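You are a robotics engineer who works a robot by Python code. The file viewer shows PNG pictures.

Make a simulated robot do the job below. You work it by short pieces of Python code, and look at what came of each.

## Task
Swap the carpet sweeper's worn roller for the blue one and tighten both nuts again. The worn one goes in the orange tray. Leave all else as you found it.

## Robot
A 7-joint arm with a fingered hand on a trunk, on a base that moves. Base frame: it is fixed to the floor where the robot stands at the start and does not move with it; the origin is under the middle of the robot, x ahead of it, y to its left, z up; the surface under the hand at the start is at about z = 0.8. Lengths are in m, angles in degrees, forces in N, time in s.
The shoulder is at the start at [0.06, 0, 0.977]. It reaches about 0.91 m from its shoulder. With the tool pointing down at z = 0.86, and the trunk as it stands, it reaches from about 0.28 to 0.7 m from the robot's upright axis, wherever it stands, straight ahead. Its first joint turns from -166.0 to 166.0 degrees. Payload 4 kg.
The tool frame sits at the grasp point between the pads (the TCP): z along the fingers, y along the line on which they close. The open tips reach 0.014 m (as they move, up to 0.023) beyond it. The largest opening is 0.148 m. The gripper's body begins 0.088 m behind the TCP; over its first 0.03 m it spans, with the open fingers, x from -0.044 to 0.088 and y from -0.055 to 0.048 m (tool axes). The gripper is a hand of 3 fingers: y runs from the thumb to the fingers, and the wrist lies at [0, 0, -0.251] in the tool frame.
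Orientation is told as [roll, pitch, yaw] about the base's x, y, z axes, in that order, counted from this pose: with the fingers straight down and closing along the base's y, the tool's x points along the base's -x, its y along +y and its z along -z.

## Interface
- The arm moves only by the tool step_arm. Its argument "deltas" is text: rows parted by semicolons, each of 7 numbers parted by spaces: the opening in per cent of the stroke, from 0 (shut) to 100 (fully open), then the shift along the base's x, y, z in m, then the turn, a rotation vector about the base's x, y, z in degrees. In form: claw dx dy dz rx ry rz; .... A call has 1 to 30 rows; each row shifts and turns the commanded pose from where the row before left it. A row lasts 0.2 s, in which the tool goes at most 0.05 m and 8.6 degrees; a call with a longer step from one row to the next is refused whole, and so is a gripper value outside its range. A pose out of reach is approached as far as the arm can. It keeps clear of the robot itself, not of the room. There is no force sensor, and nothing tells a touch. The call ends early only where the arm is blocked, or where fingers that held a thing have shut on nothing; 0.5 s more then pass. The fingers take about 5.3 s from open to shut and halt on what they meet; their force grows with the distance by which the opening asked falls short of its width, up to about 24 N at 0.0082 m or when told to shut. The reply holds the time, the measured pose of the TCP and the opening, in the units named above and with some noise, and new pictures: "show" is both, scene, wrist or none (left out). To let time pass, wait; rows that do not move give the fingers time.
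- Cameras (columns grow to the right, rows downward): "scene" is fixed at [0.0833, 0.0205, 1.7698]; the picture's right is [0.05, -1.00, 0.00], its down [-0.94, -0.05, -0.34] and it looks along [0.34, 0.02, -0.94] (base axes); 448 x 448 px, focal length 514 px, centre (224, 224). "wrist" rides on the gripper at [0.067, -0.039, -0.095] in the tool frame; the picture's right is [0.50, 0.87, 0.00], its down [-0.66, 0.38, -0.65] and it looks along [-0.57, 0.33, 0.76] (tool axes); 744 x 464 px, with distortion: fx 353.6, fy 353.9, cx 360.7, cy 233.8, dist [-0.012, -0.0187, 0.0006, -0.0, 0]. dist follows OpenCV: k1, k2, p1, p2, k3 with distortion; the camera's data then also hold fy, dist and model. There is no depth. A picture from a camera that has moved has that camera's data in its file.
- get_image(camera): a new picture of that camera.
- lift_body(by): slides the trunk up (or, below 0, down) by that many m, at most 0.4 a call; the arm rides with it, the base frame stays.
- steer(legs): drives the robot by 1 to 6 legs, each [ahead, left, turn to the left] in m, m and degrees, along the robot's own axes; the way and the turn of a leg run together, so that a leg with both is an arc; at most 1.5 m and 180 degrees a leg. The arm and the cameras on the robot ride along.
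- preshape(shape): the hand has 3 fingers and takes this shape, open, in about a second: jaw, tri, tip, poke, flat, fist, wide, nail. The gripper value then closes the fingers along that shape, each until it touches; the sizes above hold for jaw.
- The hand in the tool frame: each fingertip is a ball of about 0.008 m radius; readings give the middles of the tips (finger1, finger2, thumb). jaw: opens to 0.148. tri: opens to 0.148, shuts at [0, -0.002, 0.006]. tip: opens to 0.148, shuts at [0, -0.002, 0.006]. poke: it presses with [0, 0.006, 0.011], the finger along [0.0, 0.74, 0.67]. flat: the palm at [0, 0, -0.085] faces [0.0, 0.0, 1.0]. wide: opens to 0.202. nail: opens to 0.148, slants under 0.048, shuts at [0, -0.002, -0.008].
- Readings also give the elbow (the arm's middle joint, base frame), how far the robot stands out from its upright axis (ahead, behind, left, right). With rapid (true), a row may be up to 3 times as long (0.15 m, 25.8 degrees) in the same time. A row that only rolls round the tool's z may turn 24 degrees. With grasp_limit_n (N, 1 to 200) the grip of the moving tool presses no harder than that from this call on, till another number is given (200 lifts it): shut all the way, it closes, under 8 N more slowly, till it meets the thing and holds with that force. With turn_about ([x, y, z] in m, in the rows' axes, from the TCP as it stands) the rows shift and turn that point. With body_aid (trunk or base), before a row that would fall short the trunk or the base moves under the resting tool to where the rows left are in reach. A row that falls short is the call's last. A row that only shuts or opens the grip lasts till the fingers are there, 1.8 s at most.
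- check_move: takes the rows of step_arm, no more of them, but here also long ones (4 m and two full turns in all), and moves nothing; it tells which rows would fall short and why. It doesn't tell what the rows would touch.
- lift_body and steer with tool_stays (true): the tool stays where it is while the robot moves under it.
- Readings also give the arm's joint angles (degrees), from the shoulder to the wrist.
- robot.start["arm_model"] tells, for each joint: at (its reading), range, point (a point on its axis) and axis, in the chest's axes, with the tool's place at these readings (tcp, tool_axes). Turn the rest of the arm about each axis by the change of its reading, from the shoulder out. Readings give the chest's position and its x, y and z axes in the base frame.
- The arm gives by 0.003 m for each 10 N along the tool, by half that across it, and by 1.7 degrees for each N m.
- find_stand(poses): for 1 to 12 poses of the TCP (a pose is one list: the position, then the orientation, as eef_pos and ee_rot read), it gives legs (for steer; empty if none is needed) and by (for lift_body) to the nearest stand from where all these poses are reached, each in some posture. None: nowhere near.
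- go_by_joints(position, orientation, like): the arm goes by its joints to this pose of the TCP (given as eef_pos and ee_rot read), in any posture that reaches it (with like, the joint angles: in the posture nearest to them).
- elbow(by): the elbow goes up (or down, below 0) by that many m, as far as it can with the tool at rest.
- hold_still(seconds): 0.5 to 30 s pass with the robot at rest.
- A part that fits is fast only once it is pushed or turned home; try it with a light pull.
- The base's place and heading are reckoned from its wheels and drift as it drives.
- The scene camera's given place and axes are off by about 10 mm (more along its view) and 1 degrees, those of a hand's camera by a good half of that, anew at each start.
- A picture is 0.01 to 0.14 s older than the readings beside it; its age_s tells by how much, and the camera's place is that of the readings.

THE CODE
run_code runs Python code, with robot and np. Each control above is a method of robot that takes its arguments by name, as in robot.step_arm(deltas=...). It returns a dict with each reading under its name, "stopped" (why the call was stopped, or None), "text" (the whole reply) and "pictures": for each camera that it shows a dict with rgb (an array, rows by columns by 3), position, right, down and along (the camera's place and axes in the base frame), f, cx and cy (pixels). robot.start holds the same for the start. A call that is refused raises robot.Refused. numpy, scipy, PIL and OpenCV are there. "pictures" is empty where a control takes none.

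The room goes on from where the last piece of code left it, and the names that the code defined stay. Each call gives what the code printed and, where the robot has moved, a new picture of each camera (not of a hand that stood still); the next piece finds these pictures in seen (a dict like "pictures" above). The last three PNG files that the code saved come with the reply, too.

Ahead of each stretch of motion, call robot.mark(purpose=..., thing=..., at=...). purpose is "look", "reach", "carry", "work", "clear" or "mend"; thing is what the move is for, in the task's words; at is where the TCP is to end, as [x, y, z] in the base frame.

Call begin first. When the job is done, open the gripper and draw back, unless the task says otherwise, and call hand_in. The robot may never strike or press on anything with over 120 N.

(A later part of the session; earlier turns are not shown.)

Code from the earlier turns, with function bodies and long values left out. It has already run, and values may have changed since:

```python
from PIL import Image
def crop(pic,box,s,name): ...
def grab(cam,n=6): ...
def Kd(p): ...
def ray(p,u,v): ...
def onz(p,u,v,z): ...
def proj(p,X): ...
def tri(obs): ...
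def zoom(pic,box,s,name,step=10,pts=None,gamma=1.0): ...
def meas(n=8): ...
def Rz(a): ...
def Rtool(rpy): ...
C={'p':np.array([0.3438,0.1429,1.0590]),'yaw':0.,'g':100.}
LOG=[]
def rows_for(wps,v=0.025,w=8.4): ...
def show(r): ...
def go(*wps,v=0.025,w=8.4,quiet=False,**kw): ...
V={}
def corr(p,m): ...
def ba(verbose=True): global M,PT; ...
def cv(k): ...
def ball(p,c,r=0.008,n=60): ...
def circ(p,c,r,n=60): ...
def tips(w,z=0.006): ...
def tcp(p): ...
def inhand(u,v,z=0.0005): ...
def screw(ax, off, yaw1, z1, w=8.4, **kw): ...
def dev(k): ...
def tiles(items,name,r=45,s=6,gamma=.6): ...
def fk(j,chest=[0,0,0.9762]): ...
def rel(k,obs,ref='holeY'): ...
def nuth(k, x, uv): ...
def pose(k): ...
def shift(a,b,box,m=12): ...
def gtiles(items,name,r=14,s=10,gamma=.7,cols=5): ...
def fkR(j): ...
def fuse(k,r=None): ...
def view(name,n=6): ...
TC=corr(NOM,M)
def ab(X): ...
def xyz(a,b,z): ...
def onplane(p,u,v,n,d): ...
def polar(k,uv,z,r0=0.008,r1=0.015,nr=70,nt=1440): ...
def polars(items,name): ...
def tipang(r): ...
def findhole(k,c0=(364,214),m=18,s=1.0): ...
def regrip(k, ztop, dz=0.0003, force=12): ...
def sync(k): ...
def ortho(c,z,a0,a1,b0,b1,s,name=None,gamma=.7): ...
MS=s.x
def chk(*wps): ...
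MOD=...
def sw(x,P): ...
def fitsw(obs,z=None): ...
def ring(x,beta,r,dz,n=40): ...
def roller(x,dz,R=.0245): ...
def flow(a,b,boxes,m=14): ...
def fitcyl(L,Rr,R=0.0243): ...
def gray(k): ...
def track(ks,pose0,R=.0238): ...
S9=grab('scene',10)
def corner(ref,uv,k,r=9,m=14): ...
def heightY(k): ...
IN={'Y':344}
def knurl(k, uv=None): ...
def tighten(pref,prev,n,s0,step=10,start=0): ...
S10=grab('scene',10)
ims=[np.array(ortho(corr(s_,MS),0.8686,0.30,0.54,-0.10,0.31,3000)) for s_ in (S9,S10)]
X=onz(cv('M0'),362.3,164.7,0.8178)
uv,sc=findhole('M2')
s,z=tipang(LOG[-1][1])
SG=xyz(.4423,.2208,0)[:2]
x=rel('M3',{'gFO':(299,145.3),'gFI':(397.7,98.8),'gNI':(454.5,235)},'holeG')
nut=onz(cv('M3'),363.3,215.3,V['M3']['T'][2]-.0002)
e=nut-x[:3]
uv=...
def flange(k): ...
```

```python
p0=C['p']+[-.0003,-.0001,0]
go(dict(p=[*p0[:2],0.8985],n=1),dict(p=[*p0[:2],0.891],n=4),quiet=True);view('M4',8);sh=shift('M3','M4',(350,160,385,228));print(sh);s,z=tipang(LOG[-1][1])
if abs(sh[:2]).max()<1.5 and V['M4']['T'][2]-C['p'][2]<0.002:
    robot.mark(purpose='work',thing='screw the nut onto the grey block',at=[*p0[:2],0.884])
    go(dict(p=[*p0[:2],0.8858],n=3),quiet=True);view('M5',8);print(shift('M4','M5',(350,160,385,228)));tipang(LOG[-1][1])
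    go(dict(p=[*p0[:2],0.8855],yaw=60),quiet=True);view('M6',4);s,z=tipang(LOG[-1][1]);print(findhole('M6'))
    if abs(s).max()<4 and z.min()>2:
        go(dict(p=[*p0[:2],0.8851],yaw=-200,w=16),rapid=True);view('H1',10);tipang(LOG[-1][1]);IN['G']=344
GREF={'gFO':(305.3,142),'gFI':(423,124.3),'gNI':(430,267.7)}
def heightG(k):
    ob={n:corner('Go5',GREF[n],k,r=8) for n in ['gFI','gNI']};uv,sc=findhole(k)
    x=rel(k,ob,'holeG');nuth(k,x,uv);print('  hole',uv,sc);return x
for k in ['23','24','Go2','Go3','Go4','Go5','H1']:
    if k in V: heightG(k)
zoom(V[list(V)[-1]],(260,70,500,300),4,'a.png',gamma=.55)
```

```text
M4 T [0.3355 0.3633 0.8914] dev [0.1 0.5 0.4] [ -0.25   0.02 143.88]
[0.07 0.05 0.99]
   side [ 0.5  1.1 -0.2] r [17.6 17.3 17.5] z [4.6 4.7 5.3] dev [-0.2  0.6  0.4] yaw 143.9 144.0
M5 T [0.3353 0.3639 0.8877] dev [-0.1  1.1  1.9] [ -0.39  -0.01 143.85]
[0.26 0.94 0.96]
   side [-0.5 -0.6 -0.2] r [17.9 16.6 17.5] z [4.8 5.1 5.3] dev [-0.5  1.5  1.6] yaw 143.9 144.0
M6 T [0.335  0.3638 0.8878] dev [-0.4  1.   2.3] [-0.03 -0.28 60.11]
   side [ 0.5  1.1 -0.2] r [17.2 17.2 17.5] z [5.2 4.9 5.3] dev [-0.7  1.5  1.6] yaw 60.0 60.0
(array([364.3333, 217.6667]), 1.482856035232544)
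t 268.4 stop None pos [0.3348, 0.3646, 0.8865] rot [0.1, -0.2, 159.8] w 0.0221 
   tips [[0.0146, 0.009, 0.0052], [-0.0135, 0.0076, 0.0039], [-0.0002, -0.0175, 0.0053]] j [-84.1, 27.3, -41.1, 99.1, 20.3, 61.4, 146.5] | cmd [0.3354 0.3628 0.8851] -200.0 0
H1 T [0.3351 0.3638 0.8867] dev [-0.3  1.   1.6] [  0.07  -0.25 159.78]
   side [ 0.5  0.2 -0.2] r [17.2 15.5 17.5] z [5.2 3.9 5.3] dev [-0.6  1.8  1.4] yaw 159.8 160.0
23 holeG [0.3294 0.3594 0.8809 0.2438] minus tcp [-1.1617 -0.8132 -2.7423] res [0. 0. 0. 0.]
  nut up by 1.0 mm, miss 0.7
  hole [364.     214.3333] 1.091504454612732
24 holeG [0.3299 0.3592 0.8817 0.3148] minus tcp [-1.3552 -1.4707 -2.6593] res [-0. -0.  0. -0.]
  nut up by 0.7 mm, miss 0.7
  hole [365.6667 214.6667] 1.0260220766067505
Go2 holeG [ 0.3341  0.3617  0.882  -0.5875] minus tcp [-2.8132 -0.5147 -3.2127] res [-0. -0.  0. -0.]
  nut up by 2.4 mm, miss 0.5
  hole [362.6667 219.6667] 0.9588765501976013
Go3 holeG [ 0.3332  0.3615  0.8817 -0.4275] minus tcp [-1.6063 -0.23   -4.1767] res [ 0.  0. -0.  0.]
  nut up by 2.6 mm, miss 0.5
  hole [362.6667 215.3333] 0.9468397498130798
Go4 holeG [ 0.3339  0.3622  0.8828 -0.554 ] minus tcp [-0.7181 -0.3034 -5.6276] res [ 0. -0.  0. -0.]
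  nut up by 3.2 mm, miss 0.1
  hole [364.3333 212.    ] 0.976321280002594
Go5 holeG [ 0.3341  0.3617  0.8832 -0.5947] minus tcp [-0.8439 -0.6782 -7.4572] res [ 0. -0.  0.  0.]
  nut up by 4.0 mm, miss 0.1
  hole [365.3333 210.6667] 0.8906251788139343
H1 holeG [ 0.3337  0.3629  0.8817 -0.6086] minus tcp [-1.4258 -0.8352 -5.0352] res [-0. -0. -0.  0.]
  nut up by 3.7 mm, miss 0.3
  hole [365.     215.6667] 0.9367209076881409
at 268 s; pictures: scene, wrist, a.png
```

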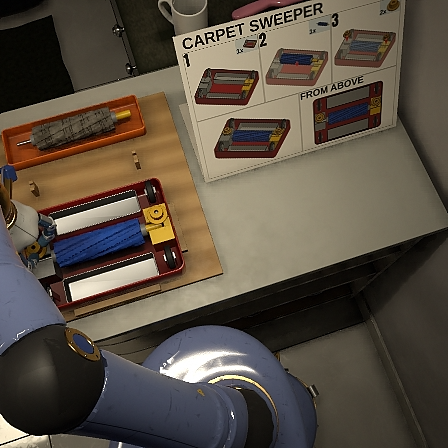

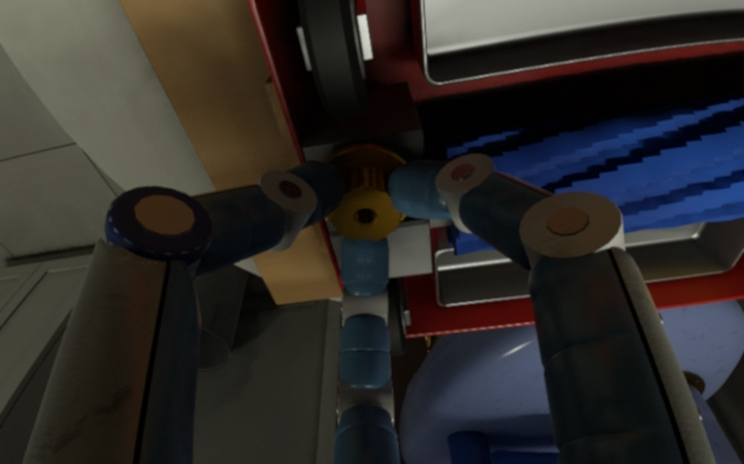

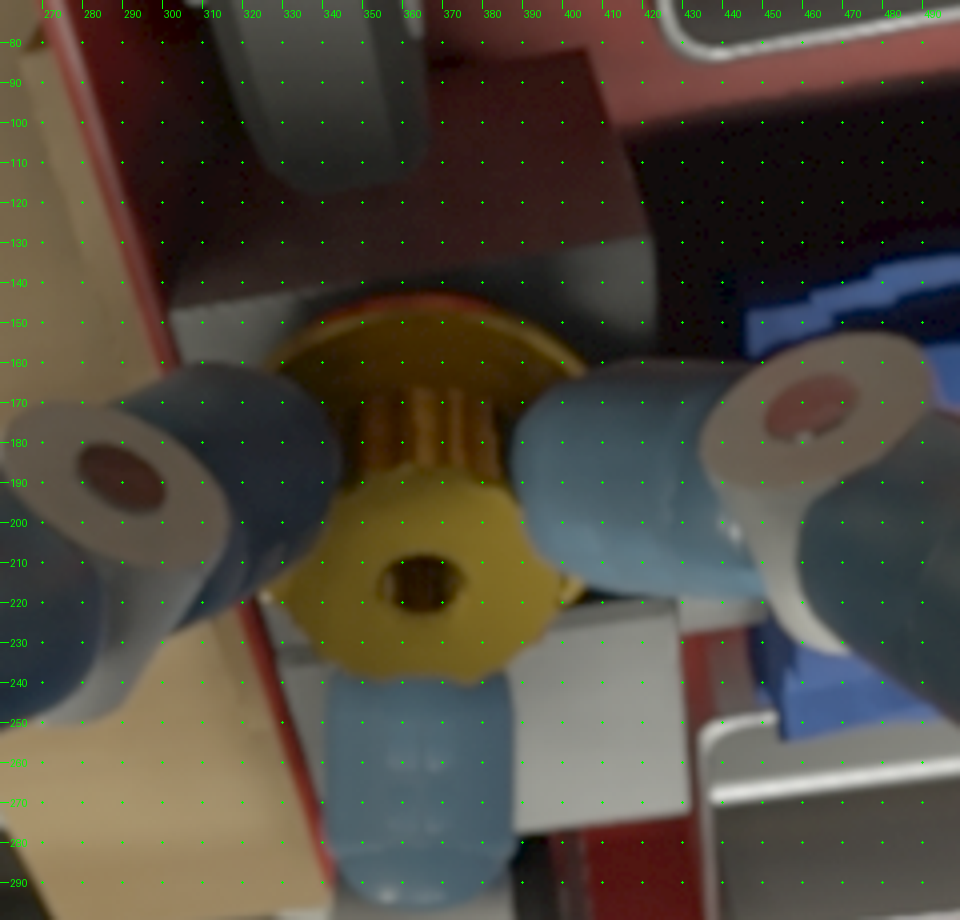

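```python
ztop=0.8866
for i in (2,3):
    go(dict(g=24),dict(yaw=144,w=23.9),quiet=True);view('Ho%d'%i,4)
    if not regrip('Ho%d'%i,ztop,dz=0.0005): print('check');break
    go(dict(p=C['p']+[0,0,-0.0009],yaw=-200,w=16),rapid=True);view('H%d'%i,12);s,z=tipang(LOG[-1][1]);heightG('H%d'%i);IN['G']+=344;ztop-=.0008
    if abs(s).max()>4 or z.min()<2: print('check');break
tiles([(k,*findhole(k)[0]) for k in ['24','Go2','Go3','H3','H2'] if k in V],'a.png',r=15,s=10,gamma=.6)
```

```text
Ho2 T [0.3353 0.3622 0.8853] dev [-0.1 -0.6  0.2] [  0.03   0.15 144.01]
   hole [362.     217.6667] 1.0 nut [0.335  0.363  0.8866] corr [-0.3  0.8  1.8]
   side [-0.6 -0.6  0.2] r [20.2 19.2 16.6] z [7.2 6.5 7.1] dev [0.2 0.8 0.4] yaw 143.6 144.0
t 278.7 stop None pos [0.3354, 0.3645, 0.8867] rot [0.0, 0.4, 159.8] w 0.0187 
   tips [[0.017, 0.0091, 0.0077], [-0.0149, 0.0092, 0.0049], [0.0003, -0.0163, 0.0059]] j [-83.9, 27.0, -40.3, 99.3, 19.2, 60.7, 147.6] | cmd [0.3352 0.3634 0.8856] -200.0 0
H2 T [0.3357 0.3639 0.8866] dev [0.6 0.4 1. ] [ -0.04   0.41 159.71]
   side [-0.6 -0.5  0.3] r [19.3 17.5 16.3] z [7.7 4.9 5.9] dev [0.2 1.1 1.1] yaw 159.8 160.0
H2 holeG [ 0.3339  0.3627  0.8823 -0.4362] minus tcp [-1.8744 -1.2073 -4.3296] res [-0.  0. -0.  0.]
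  nut up by 2.7 mm, miss 0.2
  hole [366.     216.3333] 1.122519612312317
Ho3 T [0.3346 0.3637 0.8876] dev [-0.6  0.2  2. ] [ -0.15  -0.08 143.81]
   hole [365.     213.3333] 1.02 nut [0.3337 0.3635 0.8858] corr [-0.9 -0.2 -1.3]
   side [ 0.7 -1.   0.1] r [21.1 18.3 19.3] z [7.2 7.3 5.2] dev [-0.3  0.1  2.2] yaw 143.7 144.0
t 289.0 stop None pos [0.3329, 0.3635, 0.8855] rot [0.2, 0.0, 159.6] w 0.0192 
   tips [[0.0175, 0.0093, 0.0069], [-0.0162, 0.0105, 0.0068], [0.0002, -0.017, 0.0057]] j [-84.4, 27.2, -41.0, 99.4, 20.0, 61.1, 147.0] | cmd [0.3344 0.3633 0.8837] -200.0 0
H3 T [0.3336 0.3634 0.8857] dev [-0.8  0.   2.1] [  0.18   0.02 159.64]
   side [-0.7 -1.   0.2] r [19.8 19.3 17. ] z [6.9 6.8 5.7] dev [-1.5  0.2  1.8] yaw 159.6 160.0
H3 holeG [ 0.3321  0.3622  0.8817 -0.205 ] minus tcp [-1.5624 -1.1159 -4.0657] res [ 0. -0. -0. -0.]
  nut up by 1.9 mm, miss 0.5
  hole [365.     214.6667] 0.9911401271820068
at 289 s; pictures: scene, wrist, a.png
```

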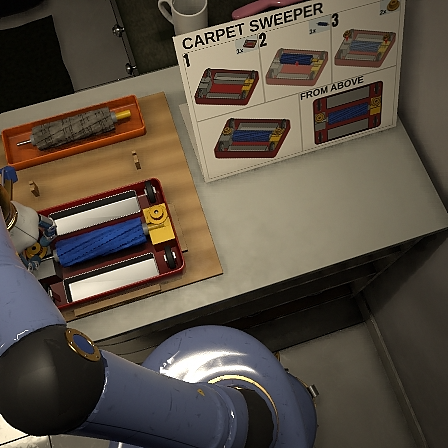

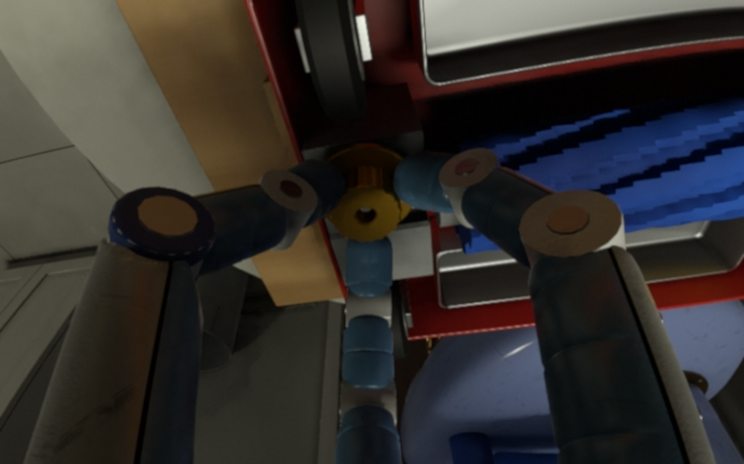

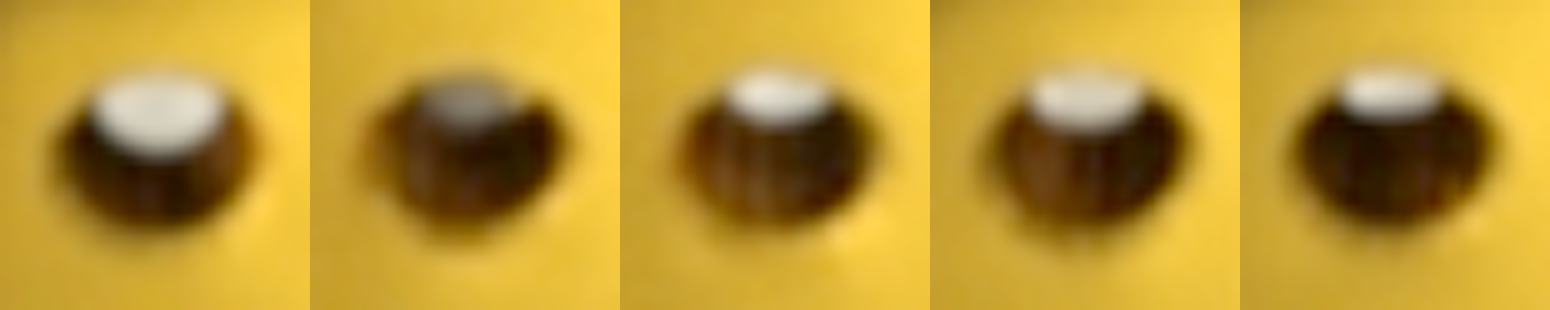

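```python
ztop=0.8848
go(dict(g=24),dict(yaw=144,w=23.9),quiet=True);view('Ho4',4)
if regrip('Ho4',ztop,dz=0.0005):
    go(dict(p=C['p']+[0,0,-0.0009],yaw=-200,w=16),rapid=True);view('H4',12);s,z=tipang(LOG[-1][1]);heightG('H4');IN['G']+=344;ztop-=.0008
    if abs(s).max()<4 and z.min()>2:
        robot.mark(purpose='work',thing='tighten the nut on the grey block',at=[*C['p'][:2],0.883])
        go(dict(g=23),dict(yaw=0,w=23.9),quiet=True);view('Ho5',8);print(findhole('Ho5'))
        zoom(V['Ho5'],(260,70,500,300),4,'b.png',gamma=.6,pts=proj(TC,[[0,0,0]]))
tiles([(k,*findhole(k)[0]) for k in ['23','24','H4','H3'] if k in V],'a.png',r=15,s=12,gamma=.6)
```

```text
Ho4 T [0.3348 0.3644 0.8855] dev [0.3 1.1 1.9] [ -0.12  -0.08 143.9 ]
   hole [368.3333 214.6667] 1.03 nut [0.334  0.3631 0.8848] corr [-0.8 -1.3 -0.2]
   side [ 0.9  1.1 -0.3] r [19.8 18.5 17.7] z [5.9 5.8 7. ] dev [0.  2.3 3.2] yaw 143.7 144.0
t 299.0 stop None pos [0.3344, 0.3625, 0.8856] rot [-0.1, -0.1, 159.6] w 0.0184 
   tips [[0.0149, 0.0095, 0.0068], [-0.0158, 0.008, 0.005], [0.0004, -0.0171, 0.0057]] j [-83.7, 26.8, -40.0, 99.9, 19.6, 60.4, 147.3] | cmd [0.3338 0.3622 0.8826] -200.0 0
H4 T [0.334  0.3628 0.8846] dev [0.2 0.6 2.1] [ -0.12  -0.1  159.61]
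   side [0.8 1.  0.4] r [17.7 17.7 17.1] z [6.8 5.  5.7] dev [0.6 0.3 3. ] yaw 159.6 160.0
H4 holeG [ 0.3322  0.3616  0.8809 -0.0238] minus tcp [-1.7675 -1.1973 -3.7455] res [-0. -0.  0.  0.]
  nut up by 0.9 mm, miss 0.6
  hole [365. 214.] 1.06917405128479
Ho5 T [0.333  0.3628 0.8853] dev [-0.8  0.5  2.7] [ 0.08 -0.11 -0.25]
(array([366.3333, 213.3333]), 1.0828713178634644)
at 302 s; pictures: scene, wrist, b.png, a.png
```

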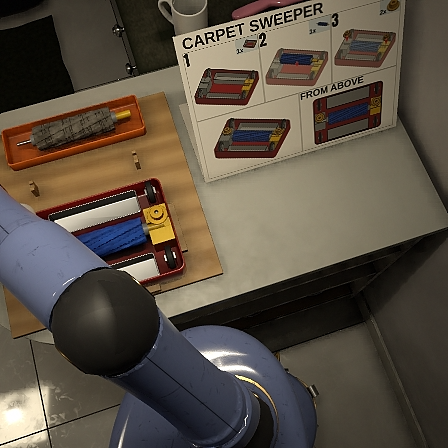

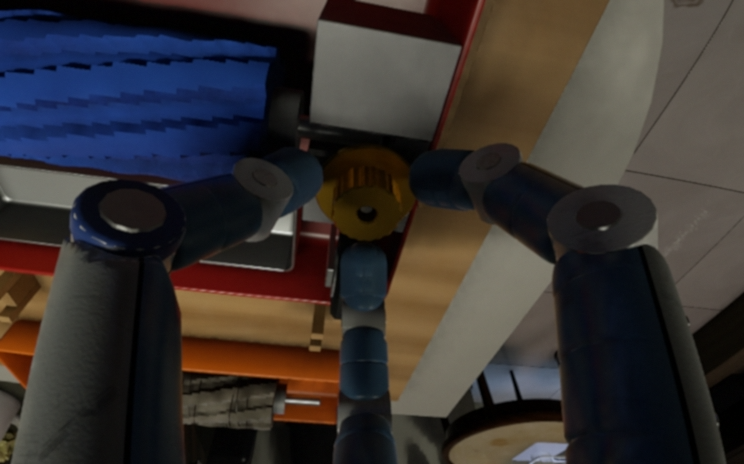

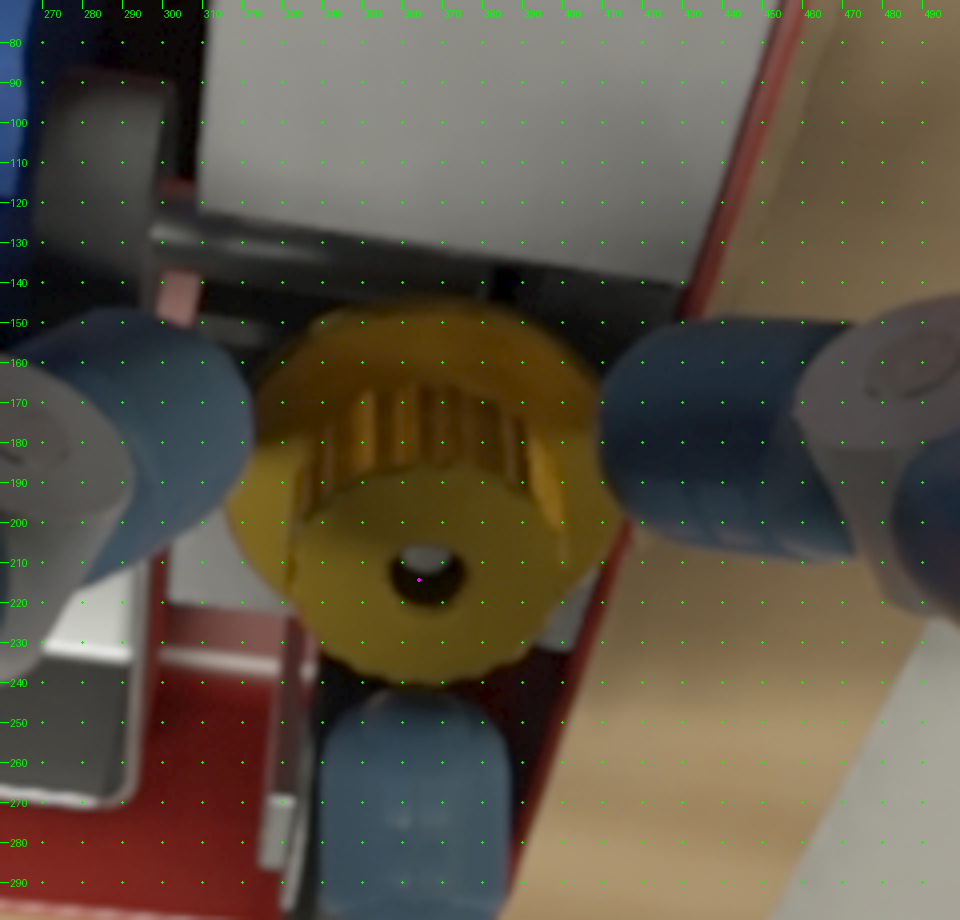

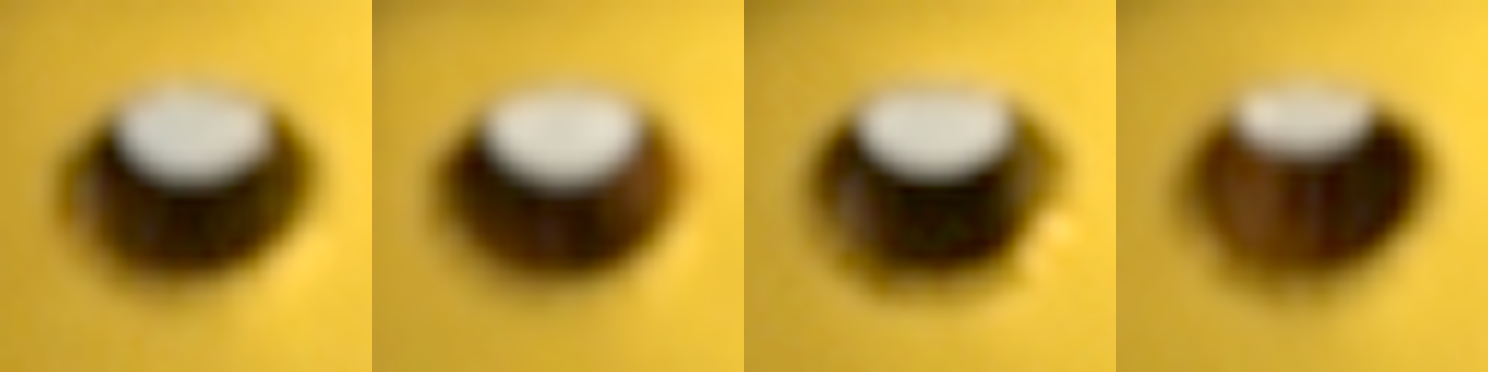

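```python
o=inhand(366.3,213.5,0.001);d=V['Ho5']['R']@[o[0],o[1],0];print(d)
go(dict(p=C['p']+d+[0,0,-.002],g=20,n=1),dict(g=0),grasp_limit_n=200,quiet=True);view('H5',8);s0,z=tipang(LOG[-1][1]);HU,sc=findhole('H5');print(HU,sc)
ks=['H5']
if abs(s0).max()<3 and z.min()>1.5:
    r=go(dict(yaw=C['yaw']-30,n=3),quiet=True);s,z=tipang(r);view('H5_a',8);ks.append('H5_a')
    u,v=np.round(HU).astype(int);a=shift('H5','H5_a',(u-15,v-44,u+16,v-22),7);h=shift('H5','H5_a',(u-14,v-11,u+15,v+12),7);print(a,h)
    if abs(s-s0).max()<2.5 and z.min()>1: ks+=tighten('H5','H5_a',12,s0)[1:]
tiles([(k,364,200) for k in ks[-4:]],'a.png',r=50,s=4,gamma=.8)
```

```text
[-0.0001  0.0008  0.    ]
H5 T [0.3337 0.3631 0.8833] dev [0.  0.1 2.7] [ 0.08 -0.11 -0.6 ]
   side [ 1.2 -1.2 -0.2] r [17.  16.4 16.8] z [2.8 3.4 2.8] dev [ 0.7 -0.4  3.1] yaw -0.6 360.0
[364.6667 216.    ] 0.9230630993843079
   side [-1.1 -1.8 -0.2] r [16.7 15.7 16.8] z [4.  2.6 2.8] dev [ 1.  -0.9  3.1] yaw -30.5 330.0
H5_a T [0.3342 0.3624 0.8834] dev [ 0.4 -0.6  2.8] [  0.01  -0.09 -30.53]
[ 7.     -6.      0.4458] [ 1.74 -0.36  0.77]
   side [-1.1 -0.6 -0.2] r [16.7 16.5 16.8] z [4.  3.1 2.8] dev [ 1.  -0.8  3.1] yaw -40.5 320.0
H5_0 T [0.334  0.3627 0.8829] dev [ 0.3 -0.3  2.3] [ -0.06   0.02 -40.5 ]
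   knurl [ 0.42 -0.52  0.83] hole [-0.59 -0.19  0.93]
   side [-0.5 -0.2 -0.2] r [16.2 16.1 16.8] z [2.8 2.7 2.8] dev [ 0.7 -0.7  3. ] yaw -50.5 310.0
H5_1 T [0.3339 0.3628 0.883 ] dev [ 0.1 -0.2  2.4] [ -0.13  -0.08 -50.49]
   knurl [1.1  1.25 0.93] hole [-0.32  0.54  0.83]
   side [-0.5 -1.2 -0.2] r [16.2 16.7 16.8] z [2.8 3.  2.8] dev [ 1.  -0.7  3. ] yaw -60.5 300.0
H5_2 T [0.3343 0.3626 0.8834] dev [ 0.6 -0.4  2.8] [ -0.15  -0.1  -60.6 ]
   knurl [-1.56 -0.65  0.97] hole [ 0.08 -0.23  0.91]
at 306 s; pictures: scene, wrist, a.png
```

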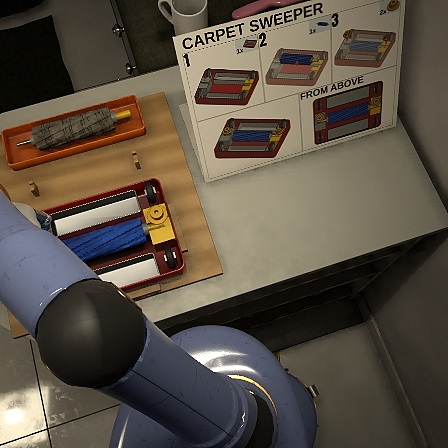

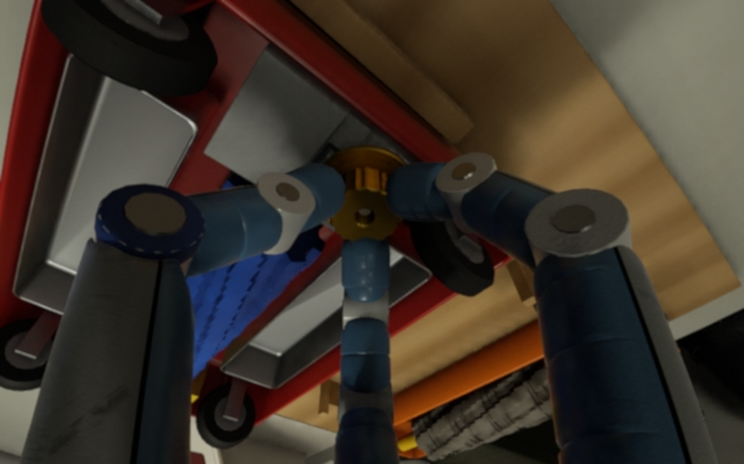

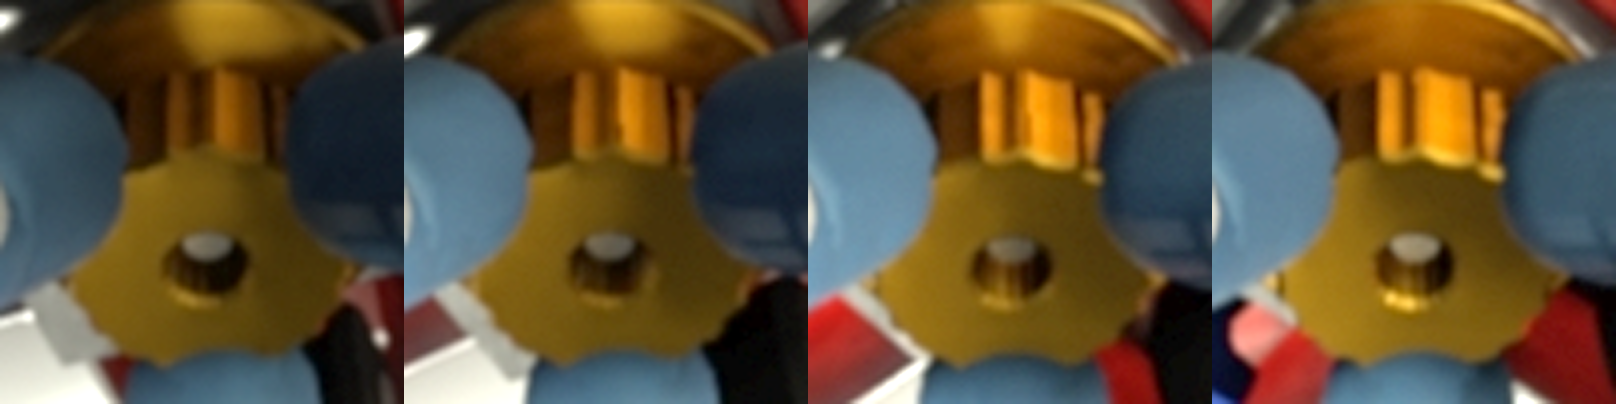

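```python
ks=['H5_2']
for i in range(3,14):
    r=go(dict(yaw=C['yaw']-10,n=1),quiet=True);s,z=tipang(r);k='H5_%d'%i;view(k,8)
    u,v=np.round(HU).astype(int)
    a=shift(ks[-1],k,(u-15,v-44,u+16,v-22),7);h=shift(ks[-1],k,(u-14,v-11,u+15,v+12),7);ks.append(k);print('   knurl',a,'hole',h)
    if abs(s).max()>4.5 or z.min()<1 or abs(a[0]-h[0])>3 or a[2]<.7 or r['stopped']: break
tiles([(k,364,200) for k in ks[-4:]],'a.png',r=50,s=4,gamma=.8)
polars([('23',(364.3,214.5),.884)]+[(k,findhole(k,(366,214),6)[0],V[k]['T'][2]+.001) for k in ks[-3:]],'b.png')
```

```text
side [-2.3 -1.9 -0.2] r [16.8 15.9 16.8] z [3.2 2.9 2.8] dev [ 0.8 -0.8  3. ] yaw -70.2 290.0
H5_3 T [0.3341 0.3625 0.883 ] dev [ 0.4 -0.5  2.5] [ -0.15  -0.11 -70.21]
   knurl [-2.14  0.36  0.96] hole [0.61 0.3  0.94]
   side [-2.3 -1.9 -0.2] r [16.1 15.9 16.8] z [2.9 2.9 2.8] dev [ 0.7 -0.7  3. ] yaw -80.2 280.0
H5_4 T [0.3337 0.3627 0.8829] dev [-0.  -0.3  2.3] [  0.08  -0.14 -80.24]
   knurl [-3.27  0.62  0.93] hole [0.05 0.58 0.92]
at 308 s; pictures: scene, wrist, a.png, b.png
```

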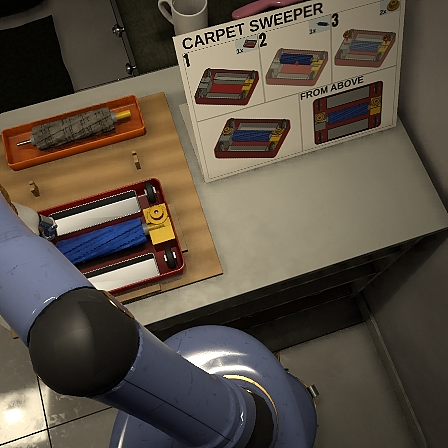

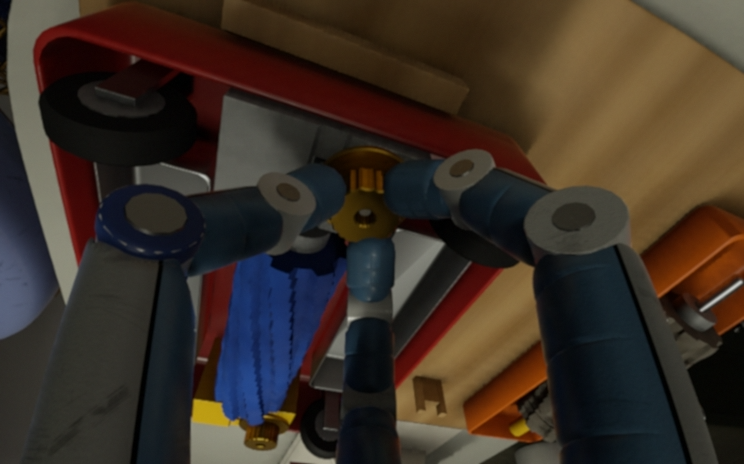

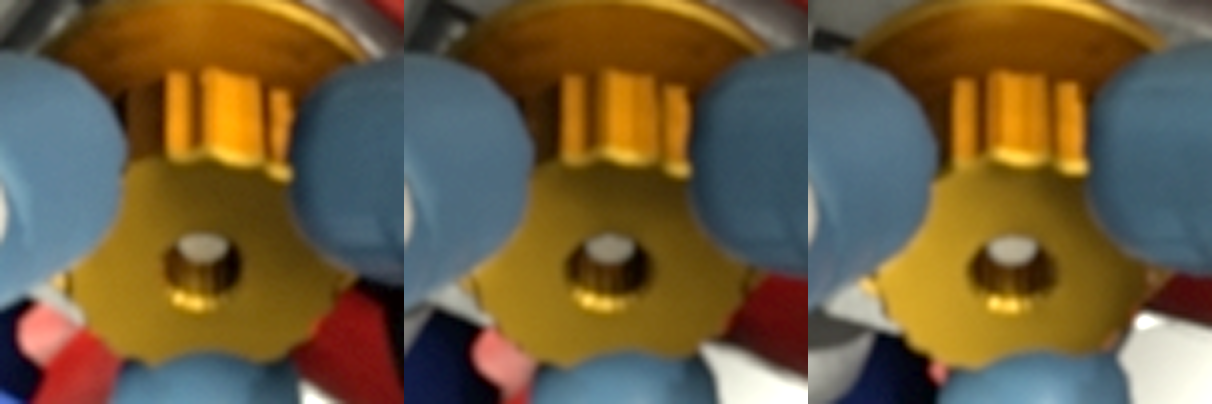

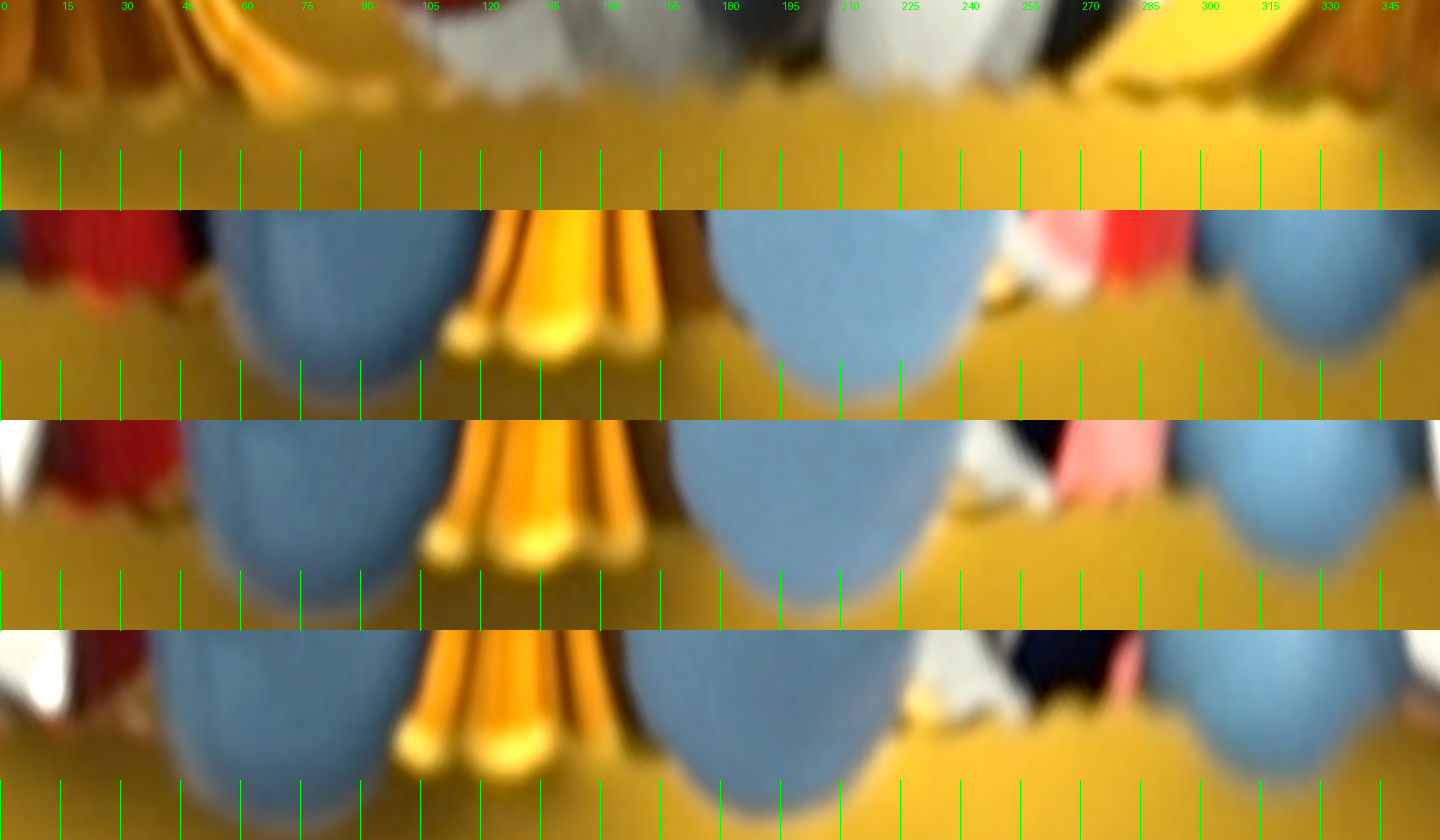

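```python
ks=['H5_4']
for i in range(5,8):
    r=go(dict(yaw=C['yaw']-8,n=1),quiet=True);s,z=tipang(r);k='H5_%d'%i;view(k,8)
    a=shift(ks[-1],k,(u-15,v-44,u+16,v-22),7);h=shift(ks[-1],k,(u-14,v-11,u+15,v+12),7);ks.append(k);print('   knurl',a,'hole',h)
    if abs(s).max()>6 or z.min()<.5 or r['stopped']: break
tiles([(k,364,200) for k in ks[-4:]],'a.png',r=50,s=4,gamma=.8)
HP={'H5_4':np.array([365.2,217.2])}
for a_,b_ in zip(ks[:-1],ks[1:]): HP[b_]=HP[a_]+shift(a_,b_,(u-14,v-11,u+15,v+12),7)[:2]
print(HP)
polars([(k,HP[k],V[k]['T'][2]+.001) for k in ks],'b.png')
```

```text
side [-0.5 -1.9 -0.2] r [15.7 15.9 16.8] z [2.5 2.9 2.8] dev [ 0.8 -0.5  3.1] yaw -88.2 272.0
H5_5 T [0.3339 0.3633 0.883 ] dev [0.2 0.3 2.4] [ -0.03  -0.27 -88.14]
   knurl [-1.19  0.19  0.96] hole [-0.09  0.19  0.96]
   side [-1.5 -1.9 -0.2] r [15.1 15.9 16.8] z [2.8 2.9 2.8] dev [ 0.9 -0.5  3.1] yaw -96.2 264.0
H5_6 T [0.334  0.3629 0.883 ] dev [ 0.3 -0.2  2.4] [ -0.07   0.02 -96.2 ]
   knurl [-0.83 -0.54  0.94] hole [ 0.23 -0.4   0.81]
   side [-2.9 -3.1 -0.2] r [16.5 17.3 16.8] z [2.7 2.9 2.8] dev [ 0.7 -0.6  3.1] yaw -103.8 256.0
H5_7 T [0.3338 0.3629 0.8831] dev [ 0.1 -0.2  2.5] [  -0.09    0.06 -103.78]
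   knurl [-4.15  0.37  0.86] hole [ 1.01 -0.2   0.68]
{'H5_4': array([365.2, 217.2]), 'H5_5': array([365.11, 217.39]), 'H5_6': array([365.34, 216.99]), 'H5_7': array([366.35, 216.79])}
at 309 s; pictures: scene, wrist, a.png, b.png
```

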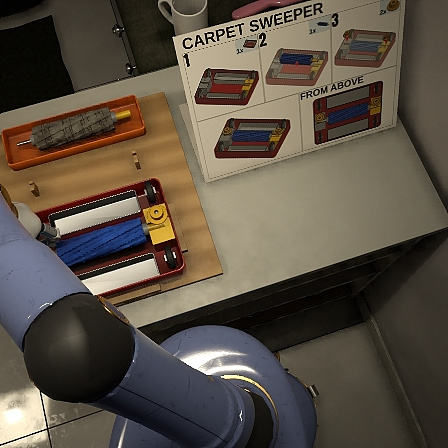

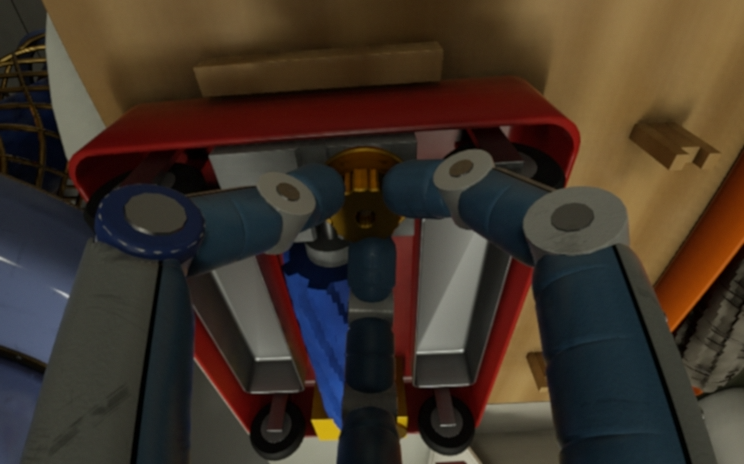

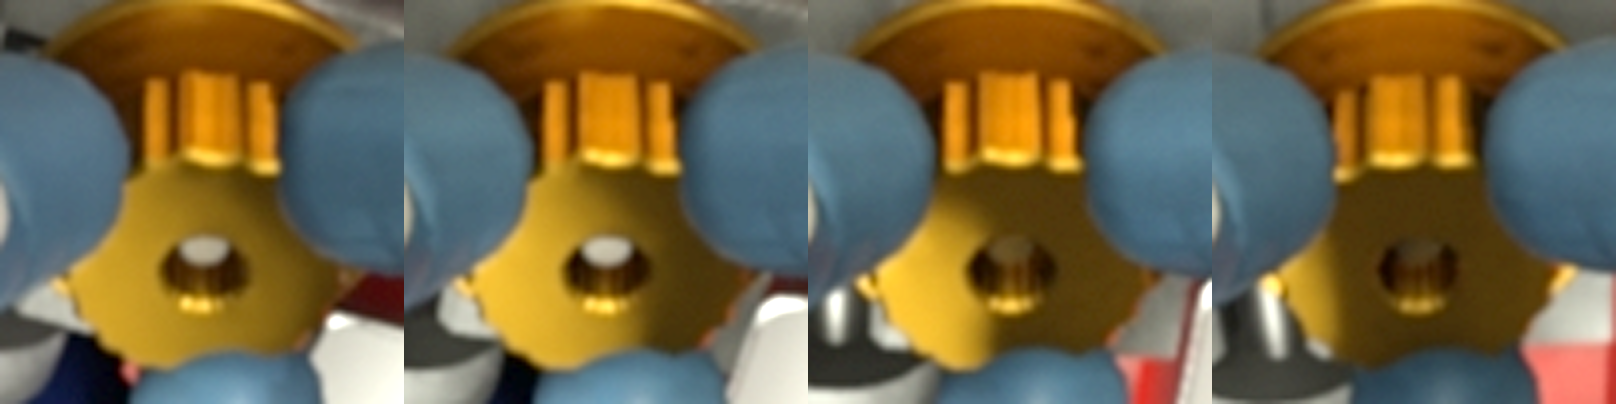

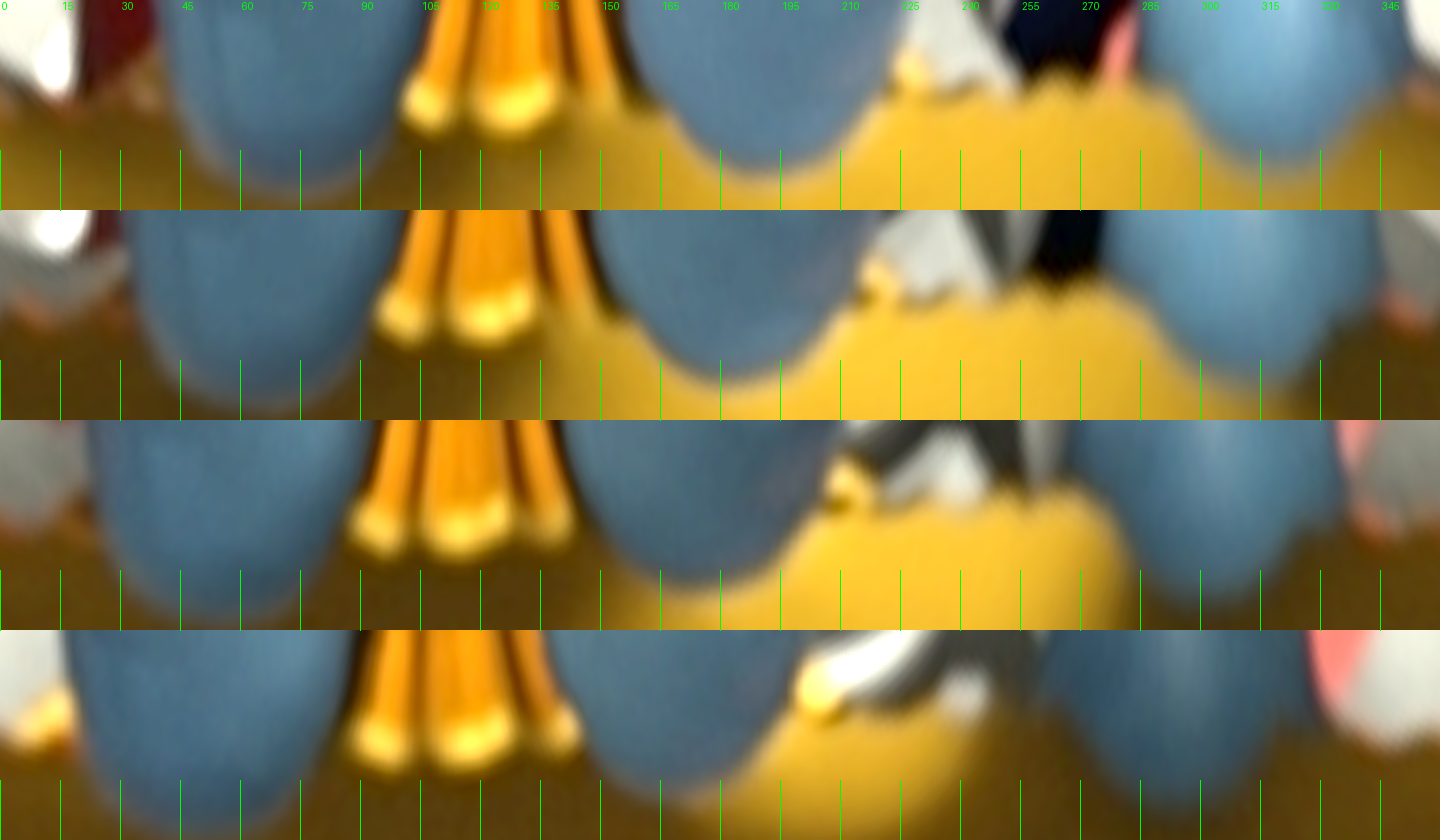

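```python
ks=['H5_6','H5_7']
r=go(dict(yaw=C['yaw']-11,n=2),quiet=True);s,z=tipang(r);k='H5_8';view(k,10)
h=shift('H5_7',k,(u-14,v-11,u+15,v+12),9);print(h);HP[k]=HP['H5_7']+h[:2];ks.append(k)
tiles([(k,364,200) for k in ks],'a.png',r=60,s=4,gamma=.8)
polars([(k,HP[k],V[k]['T'][2]+.001) for k in ks],'b.png')
```

```text
side [12.2 11.4  0.3] r [13.  12.  12.8] z [-8.9 -4.4  2.7] dev [-2.2  0.1  3.5] yaw -115.5 245.0
H5_8 T [0.3311 0.3635 0.8834] dev [-2.6  0.5  2.9] [  -0.23   -0.02 -115.54]
[1.     9.     0.2465]
at 310 s; pictures: scene, wrist, a.png, b.png
```

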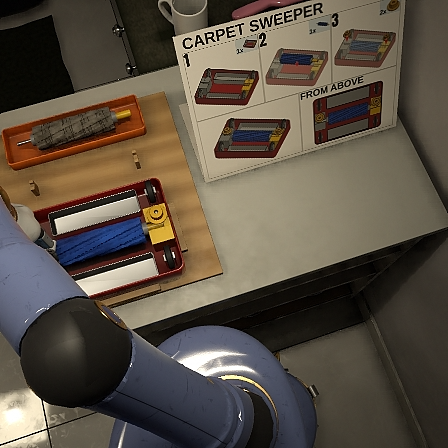

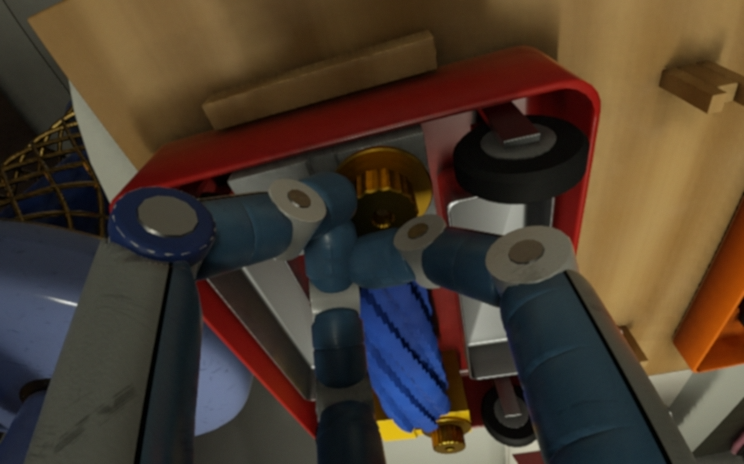

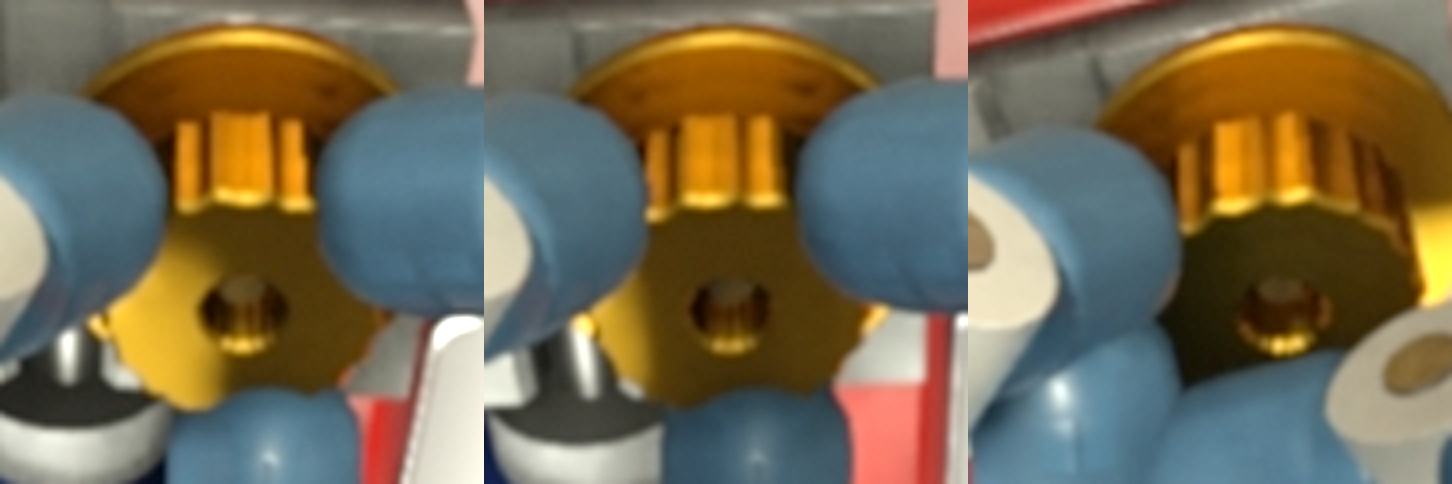

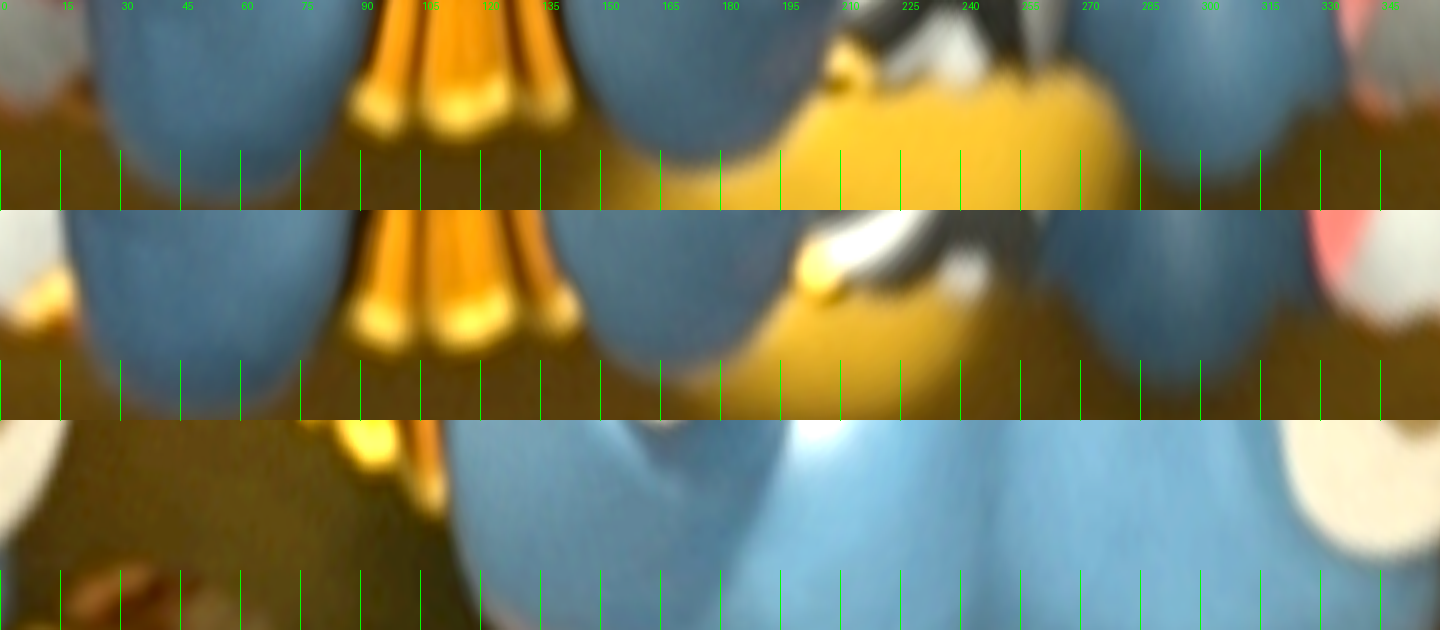

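```python
robot.mark(purpose='clear',thing='nut on the grey block',at=[0.334,0.363,0.916])
go(dict(g=26,n=1),dict(p=C['p']+[0,0,.004],n=2),dict(p=C['p']+[0,0,.012],n=2),dict(p=C['p']+[0,0,.033],n=3));view('H6',14)
print(findhole('H6',(367,168),16,.83))
zoom(V['H6'],(240,50,480,260),5,'a.png',gamma=.6)
polars([('22',(368.5,168),.884),('H5_7',HP['H5_7'],.884),('H5_8',(383,217.7),.884),('H6',findhole('H6',(367,168),16,.83)[0],.884)],'b.png')
```

```text
t 313.5 stop None pos [0.3336, 0.3637, 0.9183] rot [-0.1, 0.2, -115.7] w 0.0372 
   tips [[0.0233, 0.0143, 0.0057], [-0.0228, 0.0139, 0.0057], [0.0002, -0.0271, 0.0058]] j [-70.9, 21.2, -22.9, 96.9, 9.2, 63.6, 71.1] | cmd [0.3337 0.363  0.9136] -115.0 26
H6 T [0.3339 0.3632 0.9178] dev [0.2 0.2 4.2] [  -0.11    0.14 -115.68]
(array([371.6667, 163.    ]), 1.130933165550232)
at 314 s; pictures: scene, wrist, a.png, b.png
```

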